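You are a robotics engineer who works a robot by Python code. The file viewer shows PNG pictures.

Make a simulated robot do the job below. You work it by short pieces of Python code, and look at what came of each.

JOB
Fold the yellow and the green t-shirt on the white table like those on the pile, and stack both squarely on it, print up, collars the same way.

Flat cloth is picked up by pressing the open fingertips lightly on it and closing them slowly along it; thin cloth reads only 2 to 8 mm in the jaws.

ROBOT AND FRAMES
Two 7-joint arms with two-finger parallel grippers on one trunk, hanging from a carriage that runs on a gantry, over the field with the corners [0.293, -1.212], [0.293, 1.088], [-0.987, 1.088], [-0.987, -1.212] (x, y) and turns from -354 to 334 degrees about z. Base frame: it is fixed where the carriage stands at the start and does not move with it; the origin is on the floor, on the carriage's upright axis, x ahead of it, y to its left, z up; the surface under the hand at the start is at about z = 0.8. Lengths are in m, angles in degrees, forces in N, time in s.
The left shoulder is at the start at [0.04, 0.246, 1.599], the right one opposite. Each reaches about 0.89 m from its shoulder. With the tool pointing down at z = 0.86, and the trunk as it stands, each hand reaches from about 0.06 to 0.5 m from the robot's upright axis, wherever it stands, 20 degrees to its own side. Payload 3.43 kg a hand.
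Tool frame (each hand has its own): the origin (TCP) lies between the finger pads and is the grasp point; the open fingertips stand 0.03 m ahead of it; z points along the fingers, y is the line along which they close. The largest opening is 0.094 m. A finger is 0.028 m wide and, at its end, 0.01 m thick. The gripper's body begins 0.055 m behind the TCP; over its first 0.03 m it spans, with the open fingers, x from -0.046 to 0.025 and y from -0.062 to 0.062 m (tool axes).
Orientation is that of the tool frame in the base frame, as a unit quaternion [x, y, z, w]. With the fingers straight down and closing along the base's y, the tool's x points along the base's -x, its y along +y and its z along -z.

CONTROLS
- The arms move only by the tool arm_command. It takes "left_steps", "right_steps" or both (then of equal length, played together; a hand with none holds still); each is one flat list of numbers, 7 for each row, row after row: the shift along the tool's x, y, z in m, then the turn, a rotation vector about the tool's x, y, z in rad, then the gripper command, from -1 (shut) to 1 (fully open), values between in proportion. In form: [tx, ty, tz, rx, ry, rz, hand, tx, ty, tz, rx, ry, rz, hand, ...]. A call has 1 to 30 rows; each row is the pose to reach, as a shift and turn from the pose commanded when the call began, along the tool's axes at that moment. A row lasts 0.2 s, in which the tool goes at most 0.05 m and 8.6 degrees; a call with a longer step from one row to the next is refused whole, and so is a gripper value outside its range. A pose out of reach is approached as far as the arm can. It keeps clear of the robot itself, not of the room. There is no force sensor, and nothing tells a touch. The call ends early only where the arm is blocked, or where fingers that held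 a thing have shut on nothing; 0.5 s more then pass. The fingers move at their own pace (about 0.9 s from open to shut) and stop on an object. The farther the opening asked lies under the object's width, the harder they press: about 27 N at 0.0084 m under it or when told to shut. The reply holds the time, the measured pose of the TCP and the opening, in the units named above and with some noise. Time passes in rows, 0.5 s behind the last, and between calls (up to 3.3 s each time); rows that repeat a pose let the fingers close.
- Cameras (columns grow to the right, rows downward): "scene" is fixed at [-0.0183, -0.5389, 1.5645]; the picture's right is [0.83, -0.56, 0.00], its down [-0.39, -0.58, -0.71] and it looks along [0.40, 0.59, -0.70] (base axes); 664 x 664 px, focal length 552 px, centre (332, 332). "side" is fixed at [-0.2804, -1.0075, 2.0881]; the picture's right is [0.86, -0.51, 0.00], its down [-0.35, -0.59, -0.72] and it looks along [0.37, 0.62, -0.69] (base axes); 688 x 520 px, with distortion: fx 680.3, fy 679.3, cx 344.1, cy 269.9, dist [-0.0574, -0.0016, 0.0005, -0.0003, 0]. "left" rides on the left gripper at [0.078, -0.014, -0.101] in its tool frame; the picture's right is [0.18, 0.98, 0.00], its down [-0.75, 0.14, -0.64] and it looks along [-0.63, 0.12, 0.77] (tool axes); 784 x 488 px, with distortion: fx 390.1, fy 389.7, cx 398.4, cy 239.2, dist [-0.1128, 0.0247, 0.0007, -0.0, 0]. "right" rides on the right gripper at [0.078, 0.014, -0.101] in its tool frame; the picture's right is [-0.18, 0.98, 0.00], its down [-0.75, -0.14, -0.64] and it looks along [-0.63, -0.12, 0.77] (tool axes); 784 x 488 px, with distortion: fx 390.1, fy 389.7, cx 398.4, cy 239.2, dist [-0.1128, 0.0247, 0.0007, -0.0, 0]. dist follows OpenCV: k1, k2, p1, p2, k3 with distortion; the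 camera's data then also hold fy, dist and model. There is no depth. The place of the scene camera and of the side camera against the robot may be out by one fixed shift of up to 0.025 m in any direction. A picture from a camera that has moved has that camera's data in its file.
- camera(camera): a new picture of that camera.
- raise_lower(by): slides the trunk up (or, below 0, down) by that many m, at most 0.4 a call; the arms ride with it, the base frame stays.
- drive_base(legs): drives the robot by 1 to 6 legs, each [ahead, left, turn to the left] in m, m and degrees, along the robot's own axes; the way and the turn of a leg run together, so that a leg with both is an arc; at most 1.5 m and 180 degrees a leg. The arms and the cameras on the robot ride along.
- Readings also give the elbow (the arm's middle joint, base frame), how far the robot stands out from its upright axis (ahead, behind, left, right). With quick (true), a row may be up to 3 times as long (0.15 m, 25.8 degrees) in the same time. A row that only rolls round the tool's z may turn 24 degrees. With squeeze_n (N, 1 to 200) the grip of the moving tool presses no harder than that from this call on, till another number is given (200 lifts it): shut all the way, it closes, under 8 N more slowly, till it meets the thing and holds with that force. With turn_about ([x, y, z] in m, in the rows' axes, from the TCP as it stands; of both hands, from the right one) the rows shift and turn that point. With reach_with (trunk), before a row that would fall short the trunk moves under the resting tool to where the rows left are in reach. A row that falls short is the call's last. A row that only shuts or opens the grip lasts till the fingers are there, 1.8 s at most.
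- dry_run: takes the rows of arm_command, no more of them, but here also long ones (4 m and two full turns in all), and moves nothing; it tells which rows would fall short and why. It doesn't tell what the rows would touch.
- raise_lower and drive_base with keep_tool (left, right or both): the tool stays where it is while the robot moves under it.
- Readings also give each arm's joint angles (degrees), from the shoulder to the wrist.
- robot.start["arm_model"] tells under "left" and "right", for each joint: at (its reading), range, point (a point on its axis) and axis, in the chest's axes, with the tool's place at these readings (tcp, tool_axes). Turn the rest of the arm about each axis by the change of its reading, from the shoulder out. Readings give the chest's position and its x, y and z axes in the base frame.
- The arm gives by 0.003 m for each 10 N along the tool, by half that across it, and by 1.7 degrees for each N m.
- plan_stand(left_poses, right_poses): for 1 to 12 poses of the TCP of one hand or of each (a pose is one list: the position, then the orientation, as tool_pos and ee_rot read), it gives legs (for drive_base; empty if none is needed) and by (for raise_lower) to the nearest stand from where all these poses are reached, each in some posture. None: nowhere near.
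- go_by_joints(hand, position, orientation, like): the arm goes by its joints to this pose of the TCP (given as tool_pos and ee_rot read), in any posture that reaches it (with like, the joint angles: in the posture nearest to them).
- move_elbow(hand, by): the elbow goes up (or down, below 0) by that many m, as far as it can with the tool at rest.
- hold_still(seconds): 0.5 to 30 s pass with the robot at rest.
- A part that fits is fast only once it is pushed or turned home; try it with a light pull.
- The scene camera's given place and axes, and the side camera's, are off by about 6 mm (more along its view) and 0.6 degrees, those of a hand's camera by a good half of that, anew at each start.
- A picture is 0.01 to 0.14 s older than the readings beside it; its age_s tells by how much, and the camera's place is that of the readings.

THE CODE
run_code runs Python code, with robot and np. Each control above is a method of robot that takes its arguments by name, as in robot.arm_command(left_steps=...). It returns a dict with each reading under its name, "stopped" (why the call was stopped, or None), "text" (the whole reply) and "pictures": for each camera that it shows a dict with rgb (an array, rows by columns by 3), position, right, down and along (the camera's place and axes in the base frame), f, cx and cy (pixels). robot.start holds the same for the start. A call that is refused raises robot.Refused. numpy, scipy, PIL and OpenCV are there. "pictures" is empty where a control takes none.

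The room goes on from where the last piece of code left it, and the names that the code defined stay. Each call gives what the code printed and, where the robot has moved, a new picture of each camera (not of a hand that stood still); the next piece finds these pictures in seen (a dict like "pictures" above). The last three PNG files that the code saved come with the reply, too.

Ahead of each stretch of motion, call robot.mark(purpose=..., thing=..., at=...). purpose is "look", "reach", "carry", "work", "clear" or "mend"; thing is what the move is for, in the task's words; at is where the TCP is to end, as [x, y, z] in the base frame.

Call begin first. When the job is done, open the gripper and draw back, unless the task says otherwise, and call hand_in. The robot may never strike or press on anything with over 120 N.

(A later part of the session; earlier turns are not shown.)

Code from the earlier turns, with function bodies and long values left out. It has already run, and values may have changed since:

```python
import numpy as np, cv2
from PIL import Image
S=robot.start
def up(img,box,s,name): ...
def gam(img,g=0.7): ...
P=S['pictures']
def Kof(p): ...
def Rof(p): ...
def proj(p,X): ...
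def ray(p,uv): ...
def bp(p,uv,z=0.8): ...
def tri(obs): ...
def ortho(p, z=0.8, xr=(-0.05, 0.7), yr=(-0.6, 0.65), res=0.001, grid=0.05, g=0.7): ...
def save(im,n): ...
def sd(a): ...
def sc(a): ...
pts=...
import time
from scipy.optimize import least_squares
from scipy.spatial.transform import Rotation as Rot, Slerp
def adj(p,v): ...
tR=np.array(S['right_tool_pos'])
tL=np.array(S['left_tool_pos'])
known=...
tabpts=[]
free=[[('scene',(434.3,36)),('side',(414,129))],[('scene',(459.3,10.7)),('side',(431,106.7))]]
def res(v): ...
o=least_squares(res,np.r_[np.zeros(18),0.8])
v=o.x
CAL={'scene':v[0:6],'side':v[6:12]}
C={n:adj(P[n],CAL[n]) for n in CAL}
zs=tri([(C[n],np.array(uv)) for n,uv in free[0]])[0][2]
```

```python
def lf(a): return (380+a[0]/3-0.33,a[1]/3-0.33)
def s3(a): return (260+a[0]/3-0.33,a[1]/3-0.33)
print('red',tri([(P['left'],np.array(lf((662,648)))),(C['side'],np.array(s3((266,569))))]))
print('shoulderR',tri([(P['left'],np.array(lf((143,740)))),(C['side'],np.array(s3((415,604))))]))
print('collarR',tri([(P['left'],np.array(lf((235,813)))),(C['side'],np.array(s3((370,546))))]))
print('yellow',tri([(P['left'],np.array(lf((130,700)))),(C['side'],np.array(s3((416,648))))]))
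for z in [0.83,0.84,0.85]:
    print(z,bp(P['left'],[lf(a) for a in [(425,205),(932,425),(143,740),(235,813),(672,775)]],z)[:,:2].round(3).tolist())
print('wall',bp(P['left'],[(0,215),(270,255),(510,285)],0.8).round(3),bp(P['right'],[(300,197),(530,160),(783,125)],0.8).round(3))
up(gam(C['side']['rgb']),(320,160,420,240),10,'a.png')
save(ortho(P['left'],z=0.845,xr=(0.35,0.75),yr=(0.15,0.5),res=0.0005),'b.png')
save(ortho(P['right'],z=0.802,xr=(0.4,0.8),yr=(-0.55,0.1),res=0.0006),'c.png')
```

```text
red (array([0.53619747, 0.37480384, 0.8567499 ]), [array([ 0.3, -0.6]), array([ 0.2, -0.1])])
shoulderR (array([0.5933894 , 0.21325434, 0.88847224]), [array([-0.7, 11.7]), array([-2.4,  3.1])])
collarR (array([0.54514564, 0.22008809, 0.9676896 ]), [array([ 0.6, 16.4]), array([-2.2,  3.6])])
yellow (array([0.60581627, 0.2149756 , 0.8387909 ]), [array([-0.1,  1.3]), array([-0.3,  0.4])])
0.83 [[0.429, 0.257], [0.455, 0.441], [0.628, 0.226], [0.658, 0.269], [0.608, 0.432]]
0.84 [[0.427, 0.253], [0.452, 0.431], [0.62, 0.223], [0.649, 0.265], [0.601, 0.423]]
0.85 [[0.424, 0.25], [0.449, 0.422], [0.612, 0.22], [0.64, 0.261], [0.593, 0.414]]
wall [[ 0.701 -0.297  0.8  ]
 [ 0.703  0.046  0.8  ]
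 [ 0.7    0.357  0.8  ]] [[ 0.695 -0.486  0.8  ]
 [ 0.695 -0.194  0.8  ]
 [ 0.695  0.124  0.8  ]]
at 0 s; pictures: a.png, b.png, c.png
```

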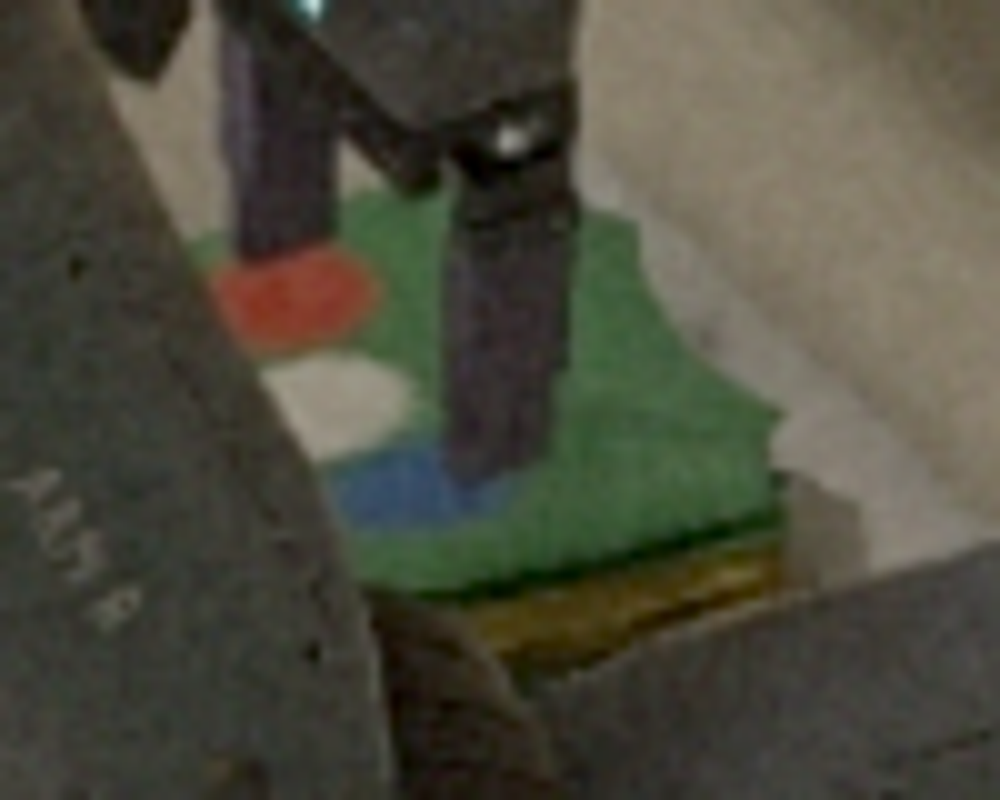

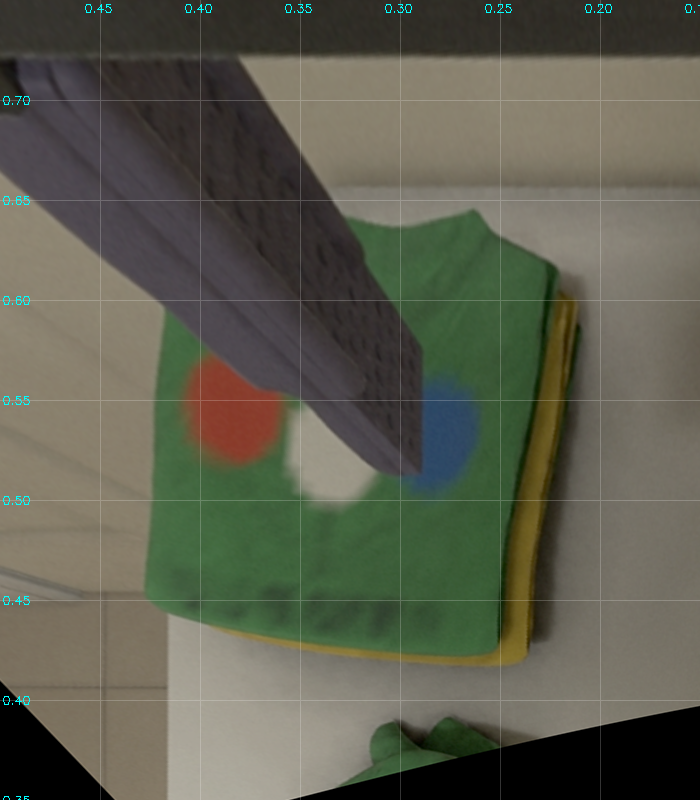

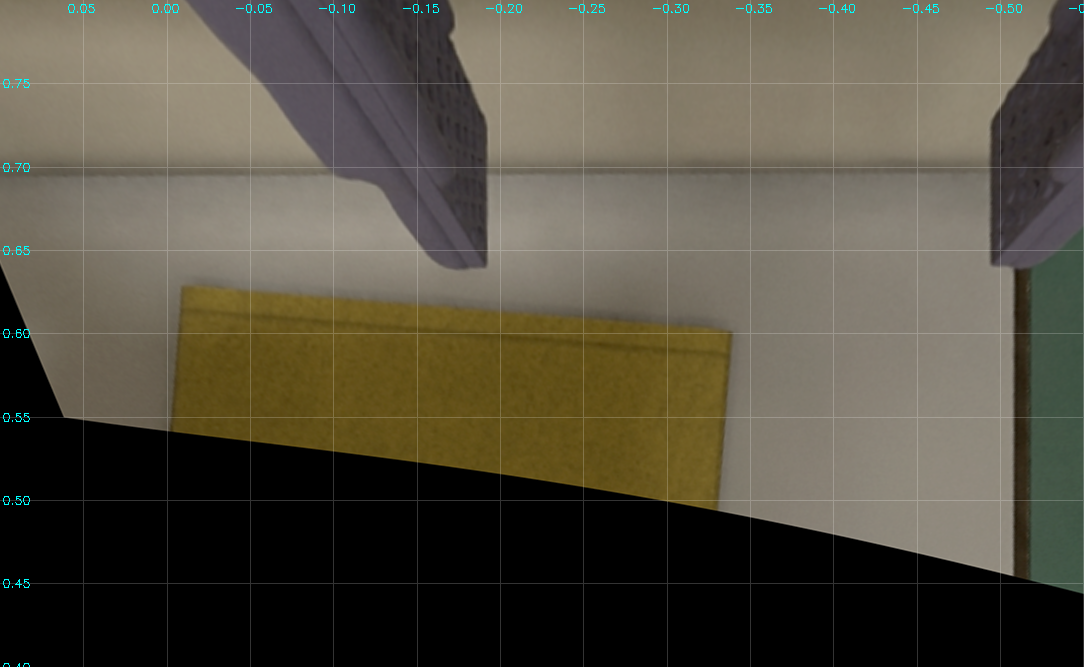

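```python
AM=S['arm_model']
def rodr(a,t):
    K=np.array([[0,-a[2],a[1]],[a[2],0,-a[0]],[-a[1],a[0],0]]); return np.eye(3)+np.sin(t)*K+(1-np.cos(t))*K@K
MOD={h:dict(at=np.radians(AM[h]['at']),rng=np.radians(AM[h]['range']),pt=np.array(AM[h]['point']),ax=np.array([np.array(a)/np.linalg.norm(a) for a in AM[h]['axis']]),tcp=np.array(AM[h]['tcp']),R=Rot.from_matrix(np.array(AM[h]['tool_axes']).T).as_matrix()) for h in ['left','right']}
def fk(h,q,st):
    m=MOD[h]; R=rodr(np.array([0,0,1.]),np.radians(st[2])); t=np.array([st[0],st[1],st[3]],float)
    ps=[];axs=[]
    for i in range(7):
        ps.append(R@m['pt'][i]+t); axs.append(R@m['ax'][i])
        Ri=rodr(m['ax'][i],q[i]-m['at'][i]); t=t+R@(m['pt'][i]-Ri@m['pt'][i]); R=R@Ri
    return R@m['tcp']+t,R@m['R'],np.array(ps),np.array(axs)
QN=np.radians([20,20,0,80,0,-60,0])
def ik(h,p,R,st,q0=None,it=60,w=0.1):
    m=MOD[h]; q=(QN if q0 is None else q0).copy(); lo,hi=m['rng'].T; mid=(lo+hi)/2; half=(hi-lo)/2
    for k in range(it):
        x,Rx,ps,axs=fk(h,q,st)
        e=np.r_[p-x,0.3*Rot.from_matrix(R@Rx.T).as_rotvec()]
        J=np.vstack([np.cross(axs,x-ps).T,0.3*axs.T])
        Ji=J.T@np.linalg.inv(J@J.T+1e-4*np.eye(6))
        g=-((q-mid)/half)**5*0.5-w*(q-QN)*np.array([0.3,1,1,0,1,0,0])
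        dq=Ji@e+((np.eye(7)-Ji@J)@g if k<it-8 else 0)
        dq*=min(1,0.3/(np.abs(dq).max()+1e-9)); q=np.clip(q+dq,lo+0.03,hi-0.03)
    x,Rx,ps,axs=fk(h,q,st)
    return q,np.linalg.norm(p-x)+0.3*Rot.from_matrix(R@Rx.T).magnitude()
def spheres(h,q,st):
    x,R,ps,_=fk(h,q,st); o=[]
    for t in np.linspace(0,1,6): o.append(np.r_[ps[1]+(ps[3]-ps[1])*t,0.085-0.025*t])
    for t in np.linspace(0.2,1,5): o.append(np.r_[ps[3]+(ps[4]-ps[3])*t,0.048])
    o.append(np.r_[ps[5],0.048]); o.append(np.r_[ps[6],0.04])
    for v,r in [((-0.01,0.035,-0.085),0.04),((-0.01,-0.035,-0.085),0.04),((0.078,0,-0.11),0.025),((0,0,-0.02),0.03)]: o.append(np.r_[x+R@np.array(v),r])
    return np.array(o)
def clear(a,b): return (np.linalg.norm(a[:,None,:3]-b[None,:,:3],axis=2)-a[:,None,3]-b[None,:,3]).min()
def envclear(a):
    dx=np.maximum(0.355-a[:,0],0); dz=np.maximum(1.355-a[:,2],0)
    return min((np.hypot(dx,dz)-a[:,3]).min(),(0.70-a[:,0]-a[:,3]).min())
RD=np.diag([-1.,1,-1])
def Rz(d): return rodr(np.array([0,0,1.]),np.radians(d))
def Rx(d): return rodr(np.array([1.,0,0]),np.radians(d))
def Ry(d): return rodr(np.array([0,1.,0]),np.radians(d))
def ori(yaw=0,lean=0,fwd=0,roll=0):
    # lean>0: fingers point to +y (hand leans to -y); fwd>0: fingers point to +x; all in the frame turned by yaw
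    return Rz(yaw)@Rx(lean)@Ry(-fwd)@Rz(roll)@RD
def tcp(tip,R): return np.array(tip,float)-0.03*R[:,2]
YO=np.array([0.168,-0.138]);YA=-4.72
def sh(u,w,z,O=None,A=None):
    O=YO if O is None else O; A=YA if A is None else A
    return np.r_[O+Rz(A)[:2,:2]@[u,w],z]
def tosh(p,O=None,A=None):
    O=YO if O is None else O; A=YA if A is None else A
    return (np.atleast_2d(p)[:,:2]-O)@Rz(A)[:2,:2]
print(tosh(np.array([(0.257,-0.407),(0.353,-0.357),(0.601,-0.34),(0.628,-0.012)])).round(3))
print(tosh(bp(C['side'],[sd((369,405)),sd((478,410)),sd((480,443)),sd((655,690)),sd((357,510)),sd((492,733))],0.803)).round(3))
def evalst(st,seqs,verbose=False):
    qs={'left':None,'right':None}; worst=[0,1,1,100]
    for k in range(len(seqs['left'])):
        sp={}
        for h in qs:
            p,R=seqs[h][k]; q,e=ik(h,p,R,st,qs[h],it=40); qs[h]=q; sp[h]=spheres(h,q,st)
            mg=np.degrees(np.minimum(q-MOD[h]['rng'][:,0],MOD[h]['rng'][:,1]-q).min())
            worst[0]=max(worst[0],e); worst[2]=min(worst[2],envclear(sp[h])); worst[3]=min(worst[3],mg)
            if verbose: print(k,h,np.degrees(q).round(),round(e,4),'elbow',sp[h][5,:3].round(2))
        c=clear(sp['left'],sp['right']); worst[1]=min(worst[1],c)
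        if verbose: print('   clear',round(c,3))
    return np.round(worst,3)
def foldseq(s,far,lean=30):
    near='left' if far=='right' else 'right'; o={far:[],near:[]}
    for t in [0,0.5,1]:
        R=ori(YA,s*lean*t)
        o[far].append((tcp(sh(0.405,s*(0.09+0.06*np.cos(np.pi*t)),0.802+0.05*np.sin(np.pi*t)),R),R))
        o[near].append((tcp(sh(0.13,s*(0.09+0.14*np.cos(np.pi*t)),0.802+0.12*np.sin(np.pi*t)),R),R))
    return o
t0=time.time()
for s in [1,-1]:
  for far in ['left','right']:
    out=[]
    sg=1 if far=='right' else -1
    for hd in [15,35]:
      for xc in [0.0,0.07]:
        for dy in [0.0,0.08,0.16]:
          for z in [1.33,1.42]:
            st=(xc,round(-0.155+s*0.07-sg*dy,3),sg*hd,z); out.append((st,evalst(st,foldseq(s,far))))
    out=[o for o in out if o[1][0]<0.003]; out.sort(key=lambda o:-min(o[1][1],o[1][2]+0.02,o[1][3]/300))
    print(s,far,out[:4],time.time()-t0)
```

```text
[[ 0.111 -0.261]
 [ 0.202 -0.203]
 [ 0.448 -0.166]
 [ 0.448  0.163]]
[[ 0.109  0.26 ]
 [ 0.205  0.206]
 [ 0.186  0.164]
 [ 0.189 -0.167]
 [ 0.041  0.137]
 [ 0.041 -0.145]]
1 left [((0.07, -0.085, -15, 1.33), array([ 0.   , -0.068,  0.063,  3.84 ]))] 1.6111843585968018
1 right [((0.07, -0.245, 35, 1.42), array([0.000e+00, 9.800e-02, 4.000e-03, 6.889e+00])), ((0.0, -0.245, 35, 1.42), array([0.   , 0.058, 0.027, 6.223])), ((0.07, -0.165, 15, 1.42), array([0.   , 0.04 , 0.044, 2.226])), ((0.07, -0.165, 35, 1.42), array([0.   , 0.04 , 0.014, 2.124]))] 3.1993658542633057
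-1 left [((0.07, -0.065, -35, 1.42), array([0.000e+00, 6.300e-02, 1.000e-03, 4.203e+00]))] 4.722408294677734
-1 right [((0.07, -0.305, 35, 1.42), array([ 0.   , -0.005, -0.003,  1.897])), ((0.07, -0.225, 15, 1.33), array([ 0.002, -0.045,  0.074,  1.719])), ((0.0, -0.225, 15, 1.33), array([ 0.   , -0.064,  0.074,  2.931]))] 6.179561614990234
at 0 s; pictures: none, as the robot has not moved
```

```python
print(evalst((0.03,-0.22,30,1.42),foldseq(1,'right'),True))
print(evalst((0.05,-0.07,-32,1.42),foldseq(-1,'left'),True))
print(evalst((0.03,-0.22,30,1.42),foldseq(1,'right',15),True))
import inspect
print([m for m in dir(robot) if not m.startswith('_')])
```

```text
0 left [ -1.   1. -19.  87.  -9. -86.  -7.] 0.0 elbow [-0.04  0.02  1.08]
0 right [ 36.  -6. -15.  36. -11. -71.  61.] 0.0 elbow [ 0.36 -0.26  1.17]
   clear 0.129
1 left [   8.    7.  -56.  105.  -10. -109.   30.] 0.0 elbow [-0.01  0.06  1.09]
1 right [ 16.  -6.   7.  73. -31. -79.  60.] 0.0 elbow [ 0.28 -0.33  1.1 ]
   clear 0.09
2 left [ 18. -14. -87.  60. -14. -99.  63.] 0.0 elbow [ 0.08 -0.03  1.11]
2 right [ 11.  14.  -1.  67. -56. -42.  86.] 0.0 elbow [ 0.31 -0.44  1.1 ]
   clear 0.061
[0.    0.061 0.031 6.2  ]
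0 left [ 36.  -9. -19.  35. -13. -71.  60.] 0.0 elbow [ 0.37 -0.05  1.17]
0 right [ -9.   3. -17.  95.  -7. -86.  -2.] 0.0 elbow [-0.07 -0.3   1.08]
   clear 0.129
1 left [ 16.  -7.   3.  71. -33. -79.  59.] 0.0 elbow [0.3  0.02 1.11]
1 right [   5.    9.  -56.  108.  -10. -111.   38.] 0.0 elbow [-0.02 -0.35  1.08]
   clear 0.081
2 left [ 14.  11.  -3.  64. -57. -44.  82.] 0.0 elbow [0.34 0.11 1.1 ]
2 right [  16.  -15.  -85.   59.  -13. -101.   67.] 0.0 elbow [ 0.09 -0.25  1.11]
   clear 0.045
[0.    0.045 0.013 4.007]
0 left [ -1.   1. -19.  87.  -9. -86.  -7.] 0.0 elbow [-0.04  0.02  1.08]
0 right [ 36.  -6. -15.  36. -11. -71.  61.] 0.0 elbow [ 0.36 -0.26  1.17]
   clear 0.129
1 left [   3.    6.  -49.  107.   -6. -106.   19.] 0.0 elbow [-0.03  0.04  1.08]
1 right [ 18.  -5.  -1.  71. -18. -84.  55.] 0.0 elbow [ 0.29 -0.32  1.11]
   clear 0.092
2 left [ 13.  -6. -76.  73. -11. -92.  52.] 0.0 elbow [ 0.04 -0.    1.1 ]
2 right [ 11.  -1.   9.  70. -37. -71.  62.] 0.0 elbow [ 0.27 -0.37  1.09]
   clear 0.021
[0.    0.021 0.031 8.74 ]
['Refused', 'start']
at 0 s; pictures: none, as the robot has not moved
```

```python
HS=['left','right']
ST={'last':S}; CMD={}; GRIP={'left':1.0,'right':1.0}; LOG=[]
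def meas(h,r=None):
    r=ST['last'] if r is None else r
    return np.array(r[h+'_tool_pos'],float),Rot.from_quat(r[h+'_ee_rot']).as_matrix()
def sync(r=None):
    for h in HS: CMD[h]=meas(h,r)
sync()
def stance(r=None):
    r=ST['last'] if r is None else r
    c=r['chest position']; a=r['chest axes'][0]; return (c[0],c[1],np.degrees(np.arctan2(a[1],a[0])),c[2])
def show(r=None):
    r=ST['last'] if r is None else r
    print('t',r['clock'],'stopped',r['stopped'],'stance',np.round(stance(r),3))
    for h in HS:
        p,R=meas(h,r); print(' ',h,'tcp',p.round(4),'err mm',((p-CMD[h][0])*1000).round(1),'z',R[:,2].round(2),'gap',r[h+'_finger_gap'],'q',r[h+'_joint angles'],'elb',r[h+'_elbow'])
def cam(n):
    p=robot.camera(camera=n)['pictures'][n]
    return adj(p,CAL[n]) if n in CAL else p
def cams(ns=('scene','side','left','right')): return {n:cam(n) for n in ns}
def legto(x,y,hd):
    s=stance(); d=Rz(-s[2])[:2,:2]@np.array([x-s[0],y-s[1]]); th=np.radians(hd-s[2])
    if abs(th)>1e-3:
        V=np.array([[np.sin(th),-(1-np.cos(th))],[1-np.cos(th),np.sin(th)]])/th; d=np.linalg.solve(V,d)
    return [float(d[0]),float(d[1]),float(np.degrees(th))]
def drive(x,y,hd,**k):
    r=robot.drive_base(legs=[legto(x,y,hd)],**k); ST['last']=r; sync(); return r
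def lift(by,**k):
    r=robot.raise_lower(by=float(by),**k); ST['last']=r; sync(); return r
robot.mark(purpose='reach',thing="yellow t-shirt's left sleeve and hem corner",at=[0.32,0.08,0.83])
lift(-0.165); show()
V1=cams()
r=drive(0.03,-0.22,30,keep_tool='right'); show(); print(r['text'])
V2=cams()
save(gam(V1['left']['rgb']),'a.png')
```

```text
t 2.6 stopped None stance [ 0.    -0.     0.     1.434]
  left tcp [0.4362 0.1569 0.8856] err mm [0. 0. 0.] z [ 0.  0. -1.] gap 0.0941 q [2.1, -0.5, -11.5, 89.4, -5.6, -91.5, 17.1] elb [0.083, 0.237, 1.097]
  right tcp [ 0.5209 -0.3246  0.9522] err mm [0. 0. 0.] z [ 0.  0. -1.] gap 0.0941 q [16.1, 2.6, 9.0, 82.5, -0.2, -98.7, -9.1] elb [0.164, -0.266, 1.118]
t 4.8 stopped None stance [-2.0000e-03 -8.1000e-02  1.0731e+01  1.4340e+00]
  left tcp [0.3969 0.1541 0.8851] err mm [0. 0. 0.] z [ 0.  0. -1.] gap 0.0941 q [2.1, -0.6, -11.5, 89.3, -5.6, -91.5, 17.1] elb [0.036, 0.167, 1.097]
  right tcp [ 0.5214 -0.3262  0.952 ] err mm [0. 0. 0.] z [ 0. -0. -1.] gap 0.0941 q [7.6, 2.3, 10.6, 93.2, 3.8, -100.9, -3.9] elb [0.161, -0.321, 1.103]
clock: 4.8
left_tool_pos: [0.3969, 0.1541, 0.8851]
left_ee_rot: [-0.093, 0.996, 0.0, 0.0]
left_finger_gap: 0.0941
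left_joint angles: [2.1, -0.6, -11.5, 89.3, -5.6, -91.5, 17.1]
left_elbow: [0.036, 0.167, 1.097]
right_tool_pos: [0.5214, -0.3262, 0.952]
right_ee_rot: [-0.001, 1.0, -0.001, 0.002]
right_finger_gap: 0.0941
right_joint angles: [7.6, 2.3, 10.6, 93.2, 3.8, -100.9, -3.9]
right_elbow: [0.161, -0.321, 1.103]
trunk travel left (down, up): [-0.587, 0.194]
robot x, y, heading: [0.0008, -0.0802, 10.4]
stands out: [0.52, 0.09, 0.3, 0.4]
chest position: [-0.0022, -0.0813, 1.4342]
chest axes: [[0.9825, 0.1862, -0.0002], [-0.1862, 0.9825, 0.0001], [0.0002, -0.0001, 1.0]]
cut short: leg 1
at 5 s; pictures: scene, right, left, side, a.png
```

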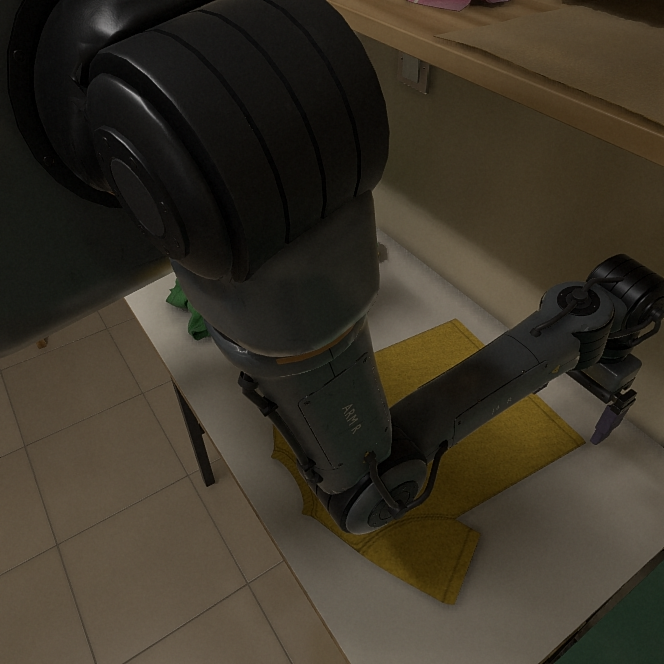

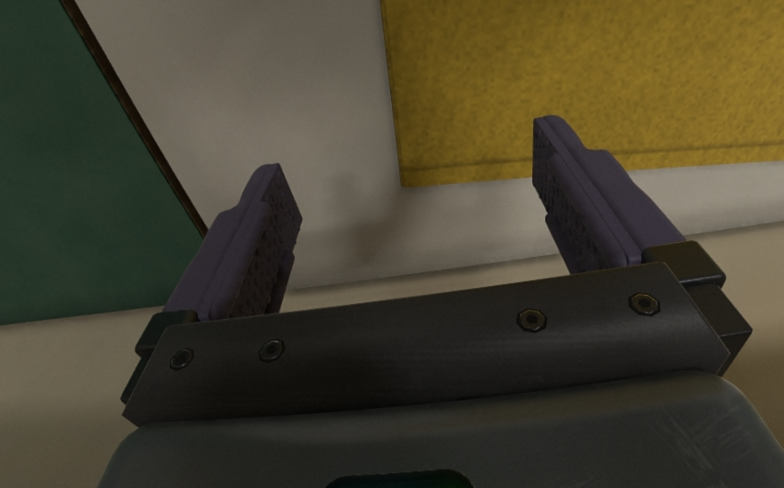

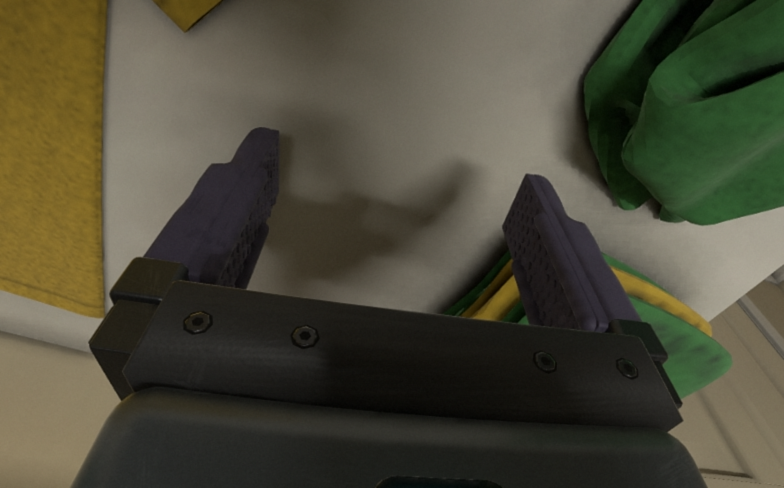

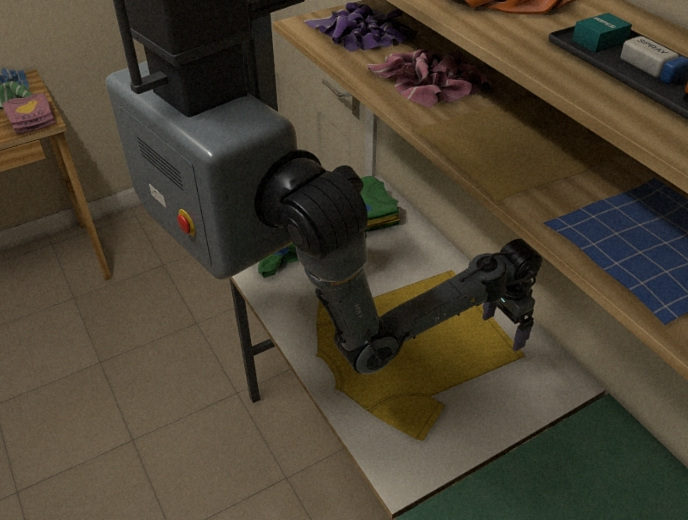

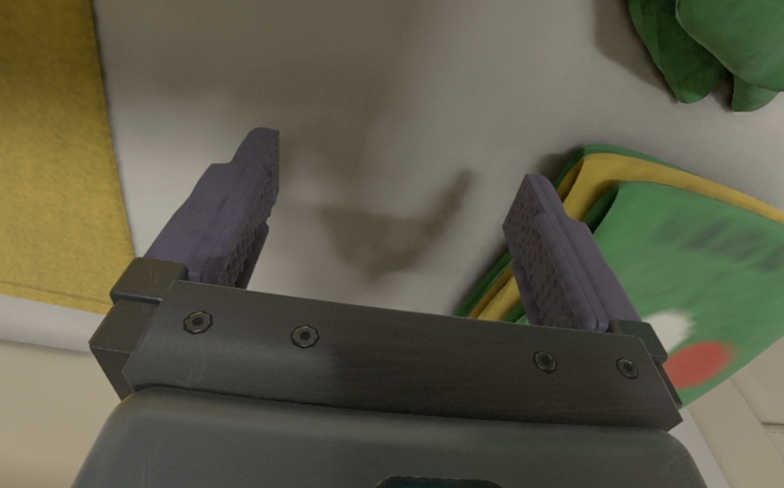

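```python
def g_of(gap): return float(np.clip(gap/0.094*2-1,-1,1))
def rows_of(h,path):
    p0,R0=CMD[h]; o=[]
    for p,R,g in path:
        o+=list(R0.T@(np.array(p)-p0))+list(Rot.from_matrix(R0.T@R).as_rotvec())+[g]
    return [float(x) for x in o]
def dry(L=None,R=None):
    k={}
    if L: k['left_steps']=rows_of('left',L)
    if R: k['right_steps']=rows_of('right',R)
    r=robot.dry_run(**k); return r['text']
def play(L=None,R=None,**kw):
    n=max(len(L or []),len(R or []))
    if L: L=L+[L[-1]]*(n-len(L))
    if R: R=R+[R[-1]]*(n-len(R))
    for i in range(0,n,30):
        k=dict(kw)
        if L: k['left_steps']=rows_of('left',L[i:i+30])
        if R: k['right_steps']=rows_of('right',R[i:i+30])
        r=robot.arm_command(**k); ST['last']=r; LOG.append(r['text'])
        bad=False
        for h,pa in (('left',L),('right',R)):
            if pa:
                p,Rm,g=pa[i:i+30][-1]; CMD[h]=(np.array(p,float),Rm); GRIP[h]=g
                m=meas(h)
                if np.linalg.norm(m[0]-p)>0.012 or Rot.from_matrix(m[1].T@Rm).magnitude()>0.08: bad=True; CMD[h]=m
        extra=[l for l in r['text'].split('\n') if l.split(':')[0] not in S]
        if extra: print('  >>',extra)
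        if r['stopped'] or bad:
            print('STOPPED/short',r['stopped']); return False
    return True
def slerp(R0,R1,t): return R0@Rot.from_rotvec(t*Rot.from_matrix(R0.T@R1).as_rotvec()).as_matrix()
def ease(t): return 0.5*t+0.5*(0.5-0.5*np.cos(np.pi*t))
def line(h,p1,R1,n,g=None,arc=0,start=None,via=None):
    p0,R0=(CMD[h] if start is None else start[:2]); g0=GRIP[h] if start is None else start[2]
    g=g0 if g is None else g; p1=np.array(p1,float); o=[]
    for i in range(1,n+1):
        t=ease(i/n)
        p=p0+(p1-p0)*t if via is None else (1-t)**2*p0+2*t*(1-t)*np.array(via)+t*t*p1
        o.append((p+[0,0,arc*np.sin(np.pi*t)],slerp(R0,R1,t),g))
    return o
def stepmax(h,path):
    p0,R0=CMD[h]; a=b=0
    for p,R,g in path:
        a=max(a,np.linalg.norm(p-p0)); b=max(b,np.degrees(Rot.from_matrix(R0.T@R).magnitude())); p0,R0=p,R
    return round(a,3),round(b,1)
def before_drive(p,R,st1):
    s=stance(); Q=Rz(s[2]-st1[2]); return Q@(np.array(p)-[st1[0],st1[1],0])+[s[0],s[1],0],Q@R
Rg=ori(YA)
stA=(0.03,-0.22,30)
pR,RR=before_drive(sh(0.412,0.146,0.875),Rg,stA); pL,RL=before_drive(sh(0.128,0.222,0.875),Rg,stA)
print(pR,pL)
L=line('left',pL,RL,9,g_of(0.04)); R=line('right',pR,RR,9,g_of(0.036))
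print(stepmax('left',L),stepmax('right',R)); print(dry(L,R))
```

```text
[ 0.59090034 -0.083546    0.875     ] [0.36232917 0.10135186 0.875     ]
(np.float64(0.009), np.float64(4.9)) (np.float64(0.038), np.float64(3.4))
every row is in reach
at 5 s; pictures: scene, side
```

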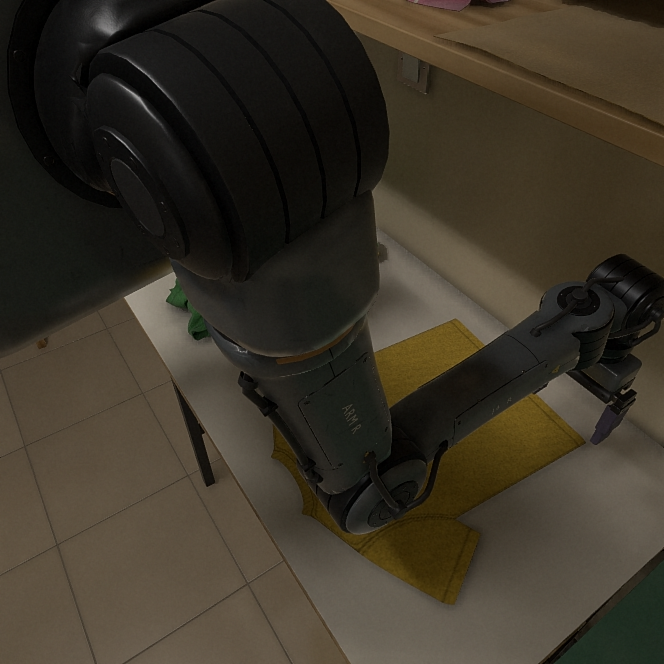

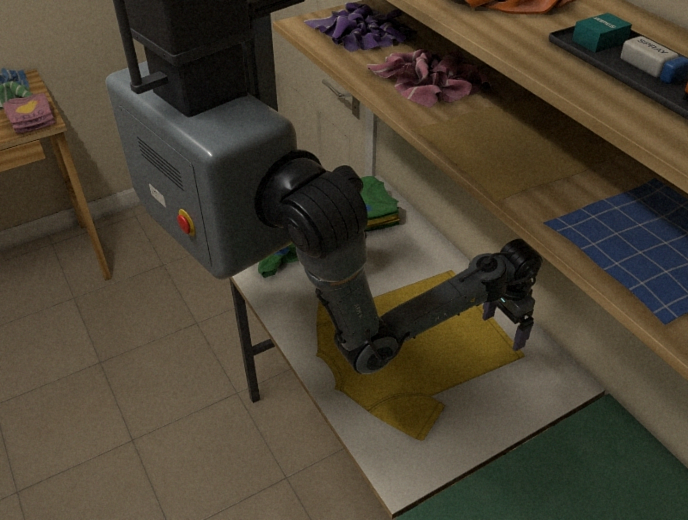

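```python
ok=play(L,R); show()
if ok:
    r=drive(*stA); show(); print(r['text'].split('\n')[-1])
V3=cams()
def mark_on(p,pts_,col=(255,0,0)):
    im=gam(p['rgb']).copy()
    for u in proj(p,pts_): cv2.circle(im,(int(round(u[0])),int(round(u[1]))),3,col,1)
    return im
save(np.hstack([ortho(V3['left'],0.802,(0.2,0.5),(-0.1,0.2),0.0005),ortho(V3['right'],0.802,(0.45,0.75),(-0.2,0.1),0.0005)]),'a.png')
```

```text
>> ["left joints allow a turn about the tool's z of: [230.0, -260.0]", "right joints allow a turn about the tool's z of: [190.0, -290.0]"]
t 7.1 stopped None stance [-2.0000e-03 -8.1000e-02  1.0708e+01  1.4340e+00]
  left tcp [0.3623 0.1016 0.8747] err mm [-0.   0.2 -0.3] z [-0.  0. -1.] gap 0.0399 q [-2.0, 0.7, -17.1, 92.3, -19.1, -90.3, 1.3] elb [0.01, 0.166, 1.095]
  right tcp [ 0.5912 -0.0832  0.876 ] err mm [0.3 0.3 1. ] z [ 0.  0. -1.] gap 0.0364 q [32.7, -11.0, -9.0, 44.1, 18.6, -77.3, 30.1] elb [0.271, -0.209, 1.172]
t 8.8 stopped None stance [ 0.03  -0.218 29.988  1.434]
  left tcp [0.3137 0.0748 0.8749] err mm [0. 0. 0.] z [ 0.  0. -1.] gap 0.0399 q [-1.9, 0.6, -17.1, 92.3, -19.0, -90.3, 1.4] elb [-0.04, 0.02, 1.095]
  right tcp [ 0.5904 -0.0243  0.8755] err mm [0. 0. 0.] z [-0.  0. -1.] gap 0.0364 q [32.8, -11.0, -9.1, 43.8, 18.6, -77.3, 30.1] elb [0.331, -0.248, 1.172]
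chest axes: [[0.8661, 0.4998, 0.0], [-0.4998, 0.8661, -0.0001], [-0.0001, 0.0001, 1.0]]
at 9 s; pictures: scene, right, left, side, a.png
```

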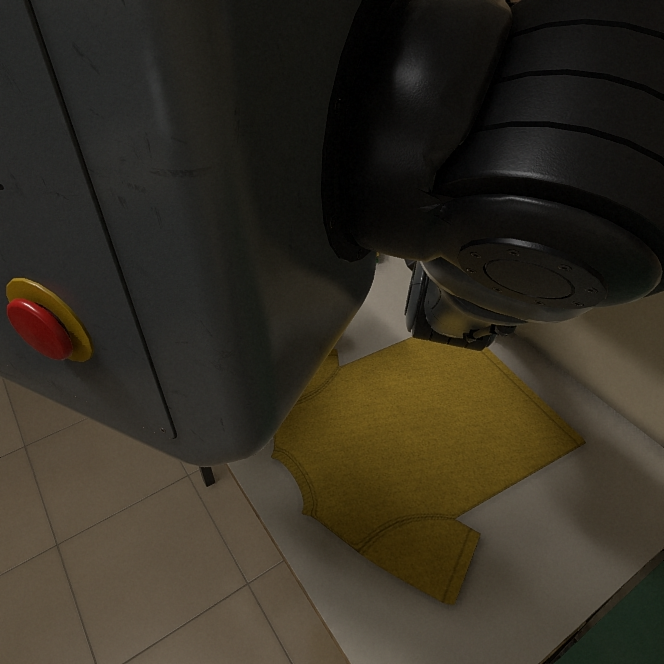

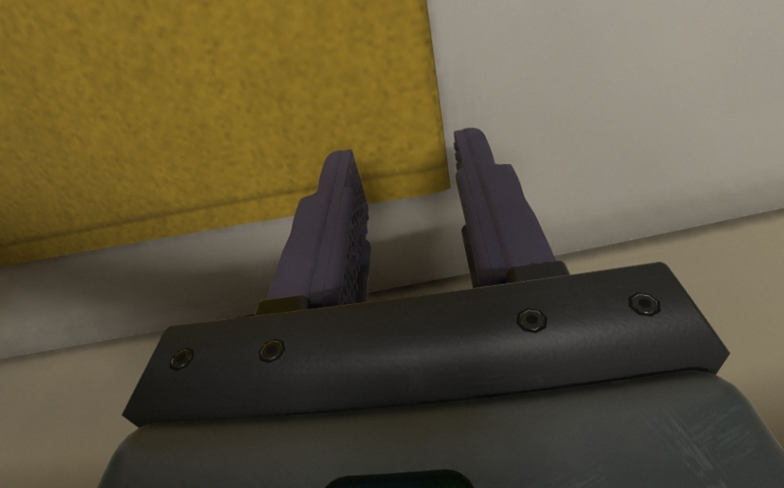

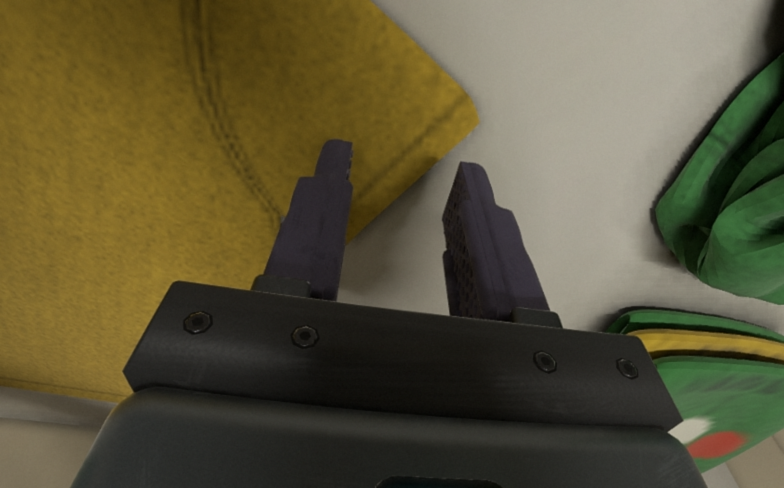

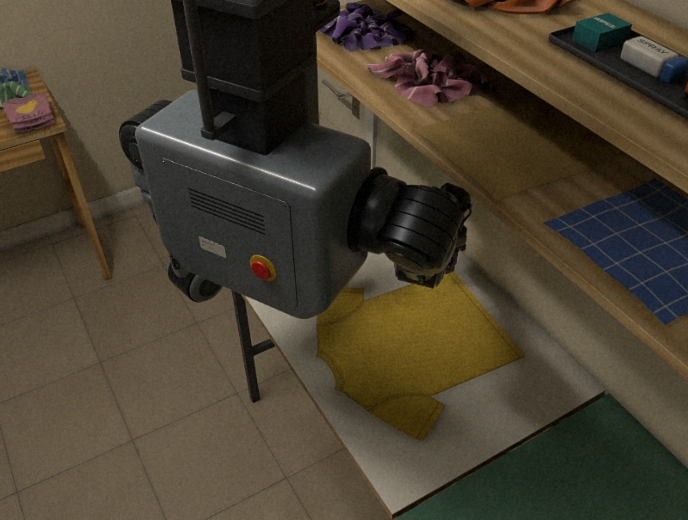

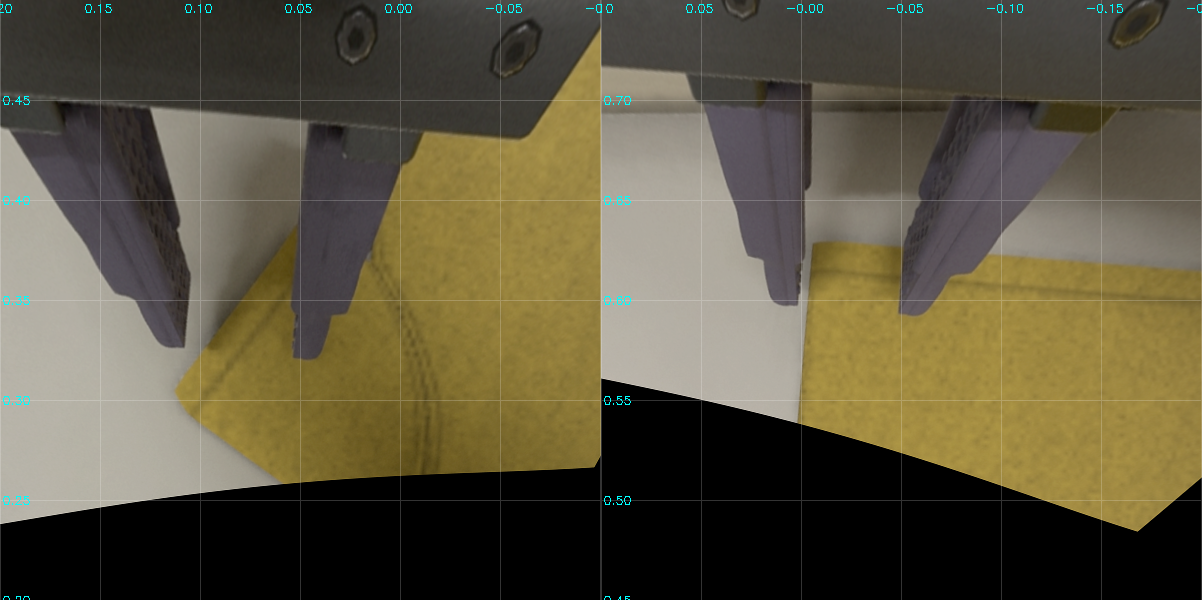

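```python
print(tri([(P['right'],np.array((696,86))),(V3['right'],np.array((450,188)))]))
print(tri([(P['right'],np.array((400,108))),(V2['right'],np.array((402,186)))]))
YO=np.array([0.169,-0.134])
print(tosh(np.array([(0.629,-0.006),(0.305,0.112),(0.601,-0.338)])).round(3))
robot.mark(purpose='reach',thing="yellow t-shirt's left sleeve and hem corner",at=list(sh(0.127,0.222,0.831)))
L=line('left',sh(0.127,0.222,0.831),Rg,5); R=line('right',sh(0.415,0.141,0.831),Rg,5)
play(L,R); show()
```

```text
(array([ 0.62949023, -0.00570535,  0.80063479]), [array([0.1, 0.1]), array([-0.1, -0.3])])
(array([ 0.60479673, -0.33793967,  0.79574525]), [array([-0.,  0.]), array([0.1, 0. ])])
[[ 0.448  0.165]
 [ 0.115  0.256]
 [ 0.447 -0.168]]
  >> ["left joints allow a turn about the tool's z of: [300.0, -140.0]", "right joints allow a turn about the tool's z of: [150.0, -250.0]"]
t 11.1 stopped None stance [ 3.0000e-02 -2.1800e-01  3.0014e+01  1.4340e+00]
  left tcp [0.315  0.0769 0.8328] err mm [1.2 0.1 1.8] z [ 0.  0. -1.] gap 0.0399 q [0.0, 2.4, -19.5, 84.3, -17.6, -83.1, 2.2] elb [-0.035, 0.033, 1.095]
  right tcp [ 0.5948 -0.027   0.8323] err mm [0.6 0.6 1.3] z [-0. -0. -1.] gap 0.0357 q [40.0, -11.4, -5.0, 24.4, 13.3, -65.0, 33.8] elb [0.358, -0.233, 1.201]
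at 11 s; pictures: scene, right, left, side
```

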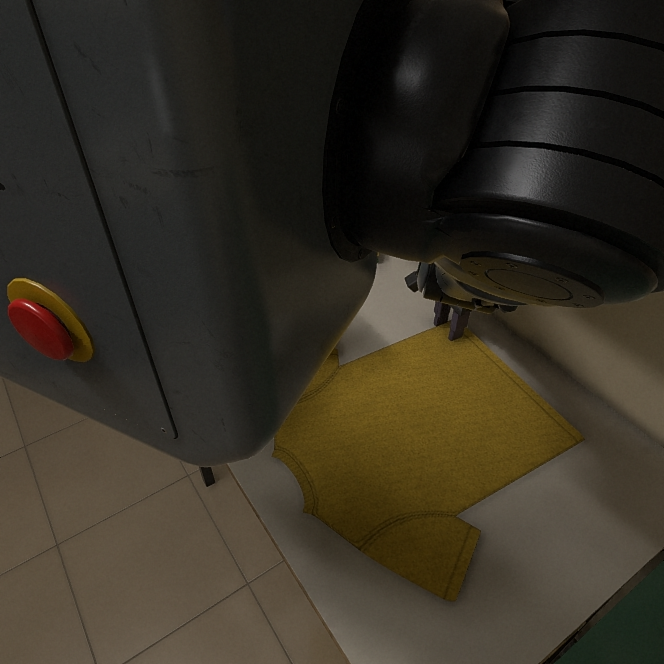

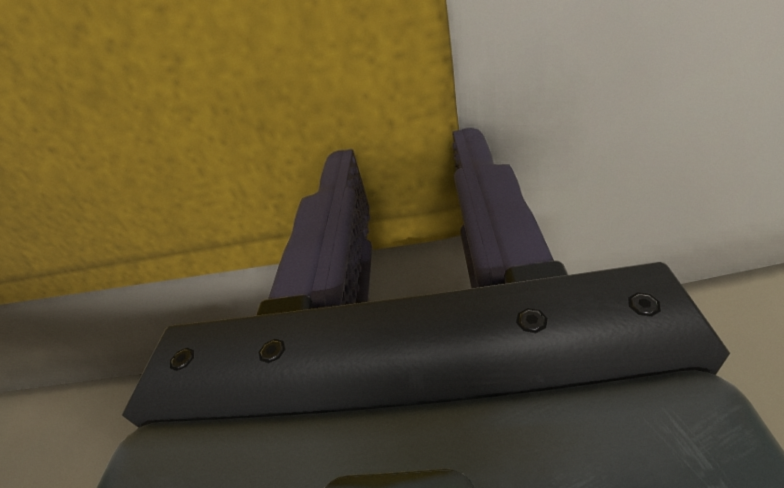

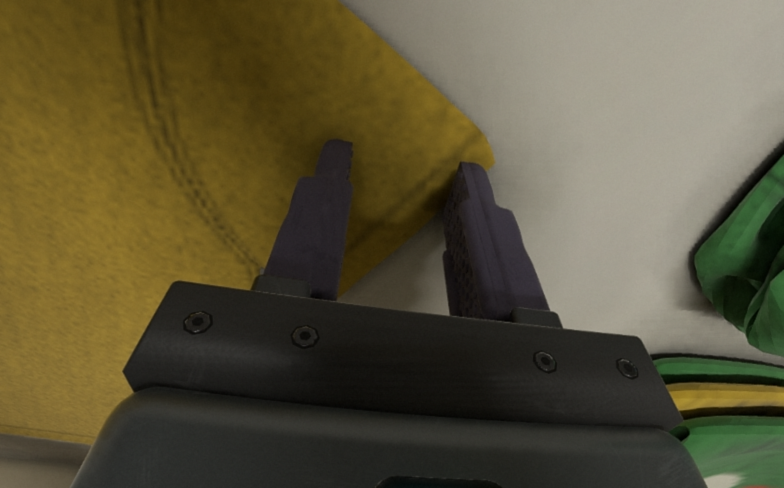

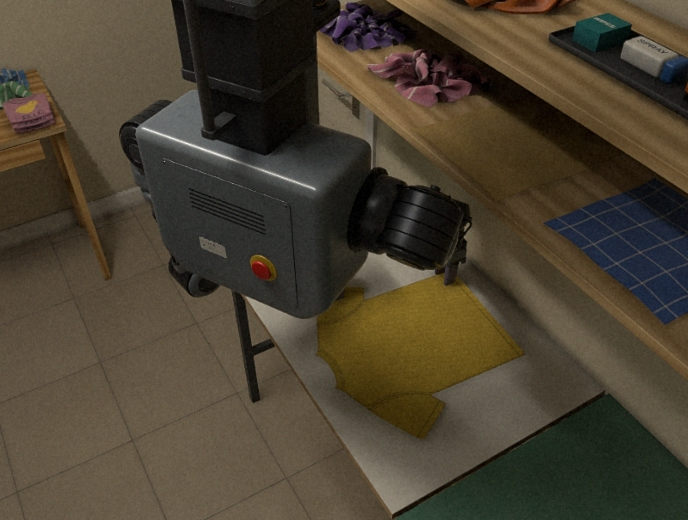

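```python
def closing(h,n=7,dz=0.0,shift=(0,0,0)):
    p,R=CMD[h]; g0=GRIP[h]
    return [(p+np.array([0,0,dz])+np.array(shift)*min(1,i/n),R,g0+(-1-g0)*min(1,i/n)) for i in range(1,n+3)]
robot.mark(purpose='work',thing="fold the yellow t-shirt's left side",at=list(sh(0.127,-0.04,0.85)))
play(closing('left',dz=-0.0005),closing('right',dz=-0.0005)); show()
```

```text
>> ["left joints allow a turn about the tool's z of: [300.0, -140.0]", "right joints allow a turn about the tool's z of: [150.0, -250.0]"]
t 15.1 stopped None stance [ 3.0000e-02 -2.1800e-01  3.0014e+01  1.4340e+00]
  left tcp [0.3152 0.0775 0.8329] err mm [1.4 0.7 2.4] z [ 0. -0. -1.] gap 0.0038 q [-0.1, 2.1, -18.9, 84.2, -17.9, -83.1, 1.9] elb [-0.035, 0.031, 1.095]
  right tcp [ 0.5954 -0.0267  0.8324] err mm [1.2 0.9 1.9] z [ 0.   -0.01 -1.  ] gap 0.0042 q [40.2, -11.5, -5.1, 24.0, 13.5, -64.8, 33.9] elb [0.358, -0.232, 1.201]
at 15 s; pictures: scene, right, left, side
```

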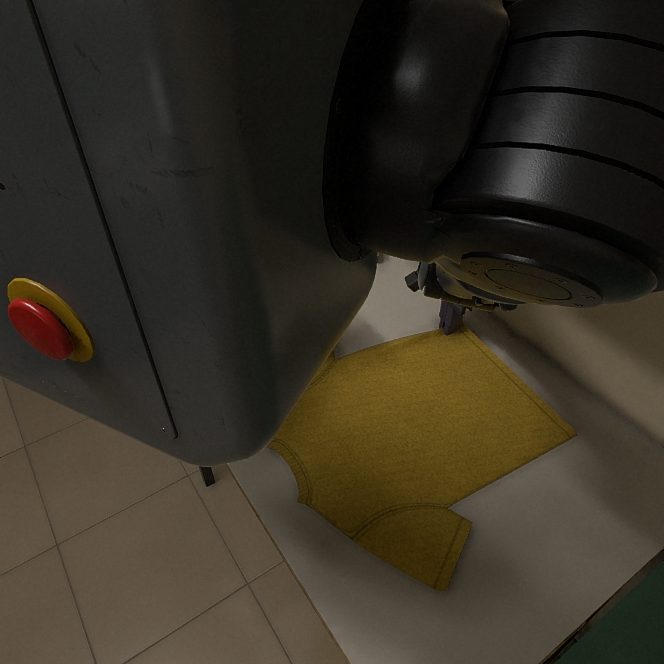

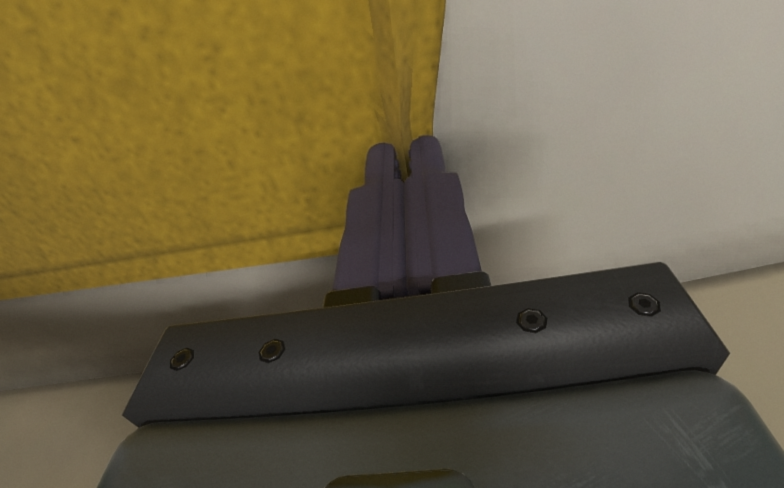

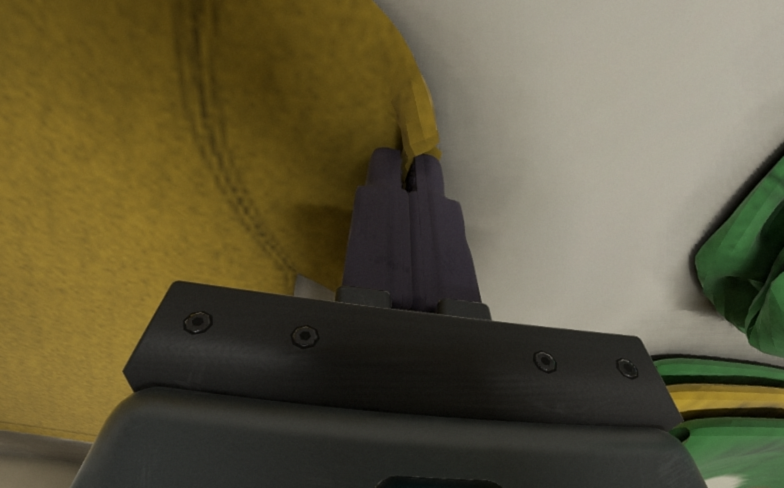

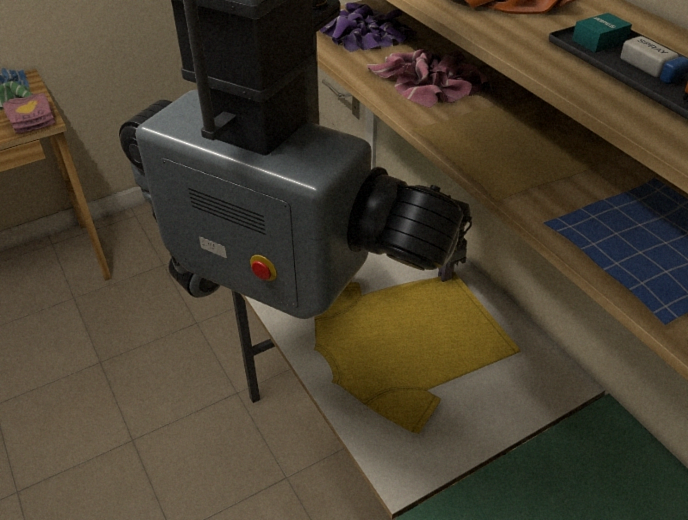

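```python
import builtins
_play=play
def avgcam(n,k=4):
    ps=[cam(n) for _ in range(k)]; p=dict(ps[0]); p['rgb']=np.mean([q['rgb'].astype(float) for q in ps],0).astype(np.uint8); return p
def views(xr=(0.08,0.72),yr=(-0.52,0.2),z=0.802,res=0.001,name='a.png'):
    V={n:avgcam(n) for n in ['scene','side']}
    save(np.hstack([ortho(V[n],z,xr,yr,res) for n in V]),name); return V
V=views()
def ymask(im):
    h=cv2.cvtColor(im,cv2.COLOR_RGB2HSV); return (h[...,0]>15)&(h[...,0]<32)&(h[...,1]>150)
def gmask(im):
    h=cv2.cvtColor(im,cv2.COLOR_RGB2HSV); return (h[...,0]>45)&(h[...,0]<85)&(h[...,1]>80)
def outline(p,mask,z=0.802,xr=(0.08,0.72),yr=(-0.52,0.2),eps=4):
    im=ortho(p,z,xr,yr,0.001,0,1.0); m=mask(cv2.GaussianBlur(im,(3,3),0)).astype(np.uint8)
    m=cv2.morphologyEx(m,cv2.MORPH_OPEN,np.ones((3,3)))
    c=max(cv2.findContours(m,cv2.RETR_EXTERNAL,cv2.CHAIN_APPROX_NONE)[0],key=cv2.contourArea)
    a=cv2.approxPolyDP(c,eps,True)[:,0]
    return np.c_[xr[1]-a[:,1]*0.001,yr[1]-a[:,0]*0.001]
for n in V: print(n,tosh(outline(V[n],ymask)).round(3).tolist())
print(tosh(outline(C['scene'],ymask)).round(3).tolist())
```

```text
scene [[0.454, 0.149], [0.432, 0.135], [0.401, 0.132], [0.406, 0.152], [0.292, 0.173], [0.191, 0.182], [0.197, 0.204], [0.192, 0.205], [0.232, 0.239], [0.201, 0.222], [0.158, 0.18], [0.003, 0.071], [0.013, 0.054], [0.018, 0.022], [0.015, -0.012], [0.002, -0.04], [0.016, -0.058], [0.051, -0.149], [0.103, -0.237], [0.11, -0.244], [0.121, -0.241], [0.2, -0.19], [0.186, -0.156], [0.19, -0.152], [0.448, -0.153]]
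side [[0.45, 0.152], [0.429, 0.136], [0.403, 0.138], [0.404, 0.152], [0.191, 0.18], [0.2, 0.227], [0.185, 0.238], [0.09, 0.174], [0.048, 0.162], [0.004, 0.071], [0.014, 0.046], [0.018, 0.014], [0.013, -0.02], [0.002, -0.041], [0.013, -0.053], [0.052, -0.151], [0.101, -0.236], [0.109, -0.243], [0.118, -0.241], [0.196, -0.191], [0.199, -0.182], [0.186, -0.157], [0.188, -0.152], [0.447, -0.152], [0.449, 0.085], [0.455, 0.105]]
[[0.446, 0.16], [0.189, 0.162], [0.191, 0.177], [0.158, 0.2], [0.141, 0.239], [0.136, 0.236], [0.132, 0.246], [0.115, 0.255], [0.099, 0.244], [0.054, 0.165], [0.014, 0.069], [0.001, 0.051], [0.013, 0.023], [0.016, -0.009], [0.012, -0.036], [0.001, -0.055], [0.053, -0.173], [0.111, -0.263], [0.201, -0.207], [0.187, -0.171], [0.448, -0.17]]
at 15 s; pictures: a.png
```

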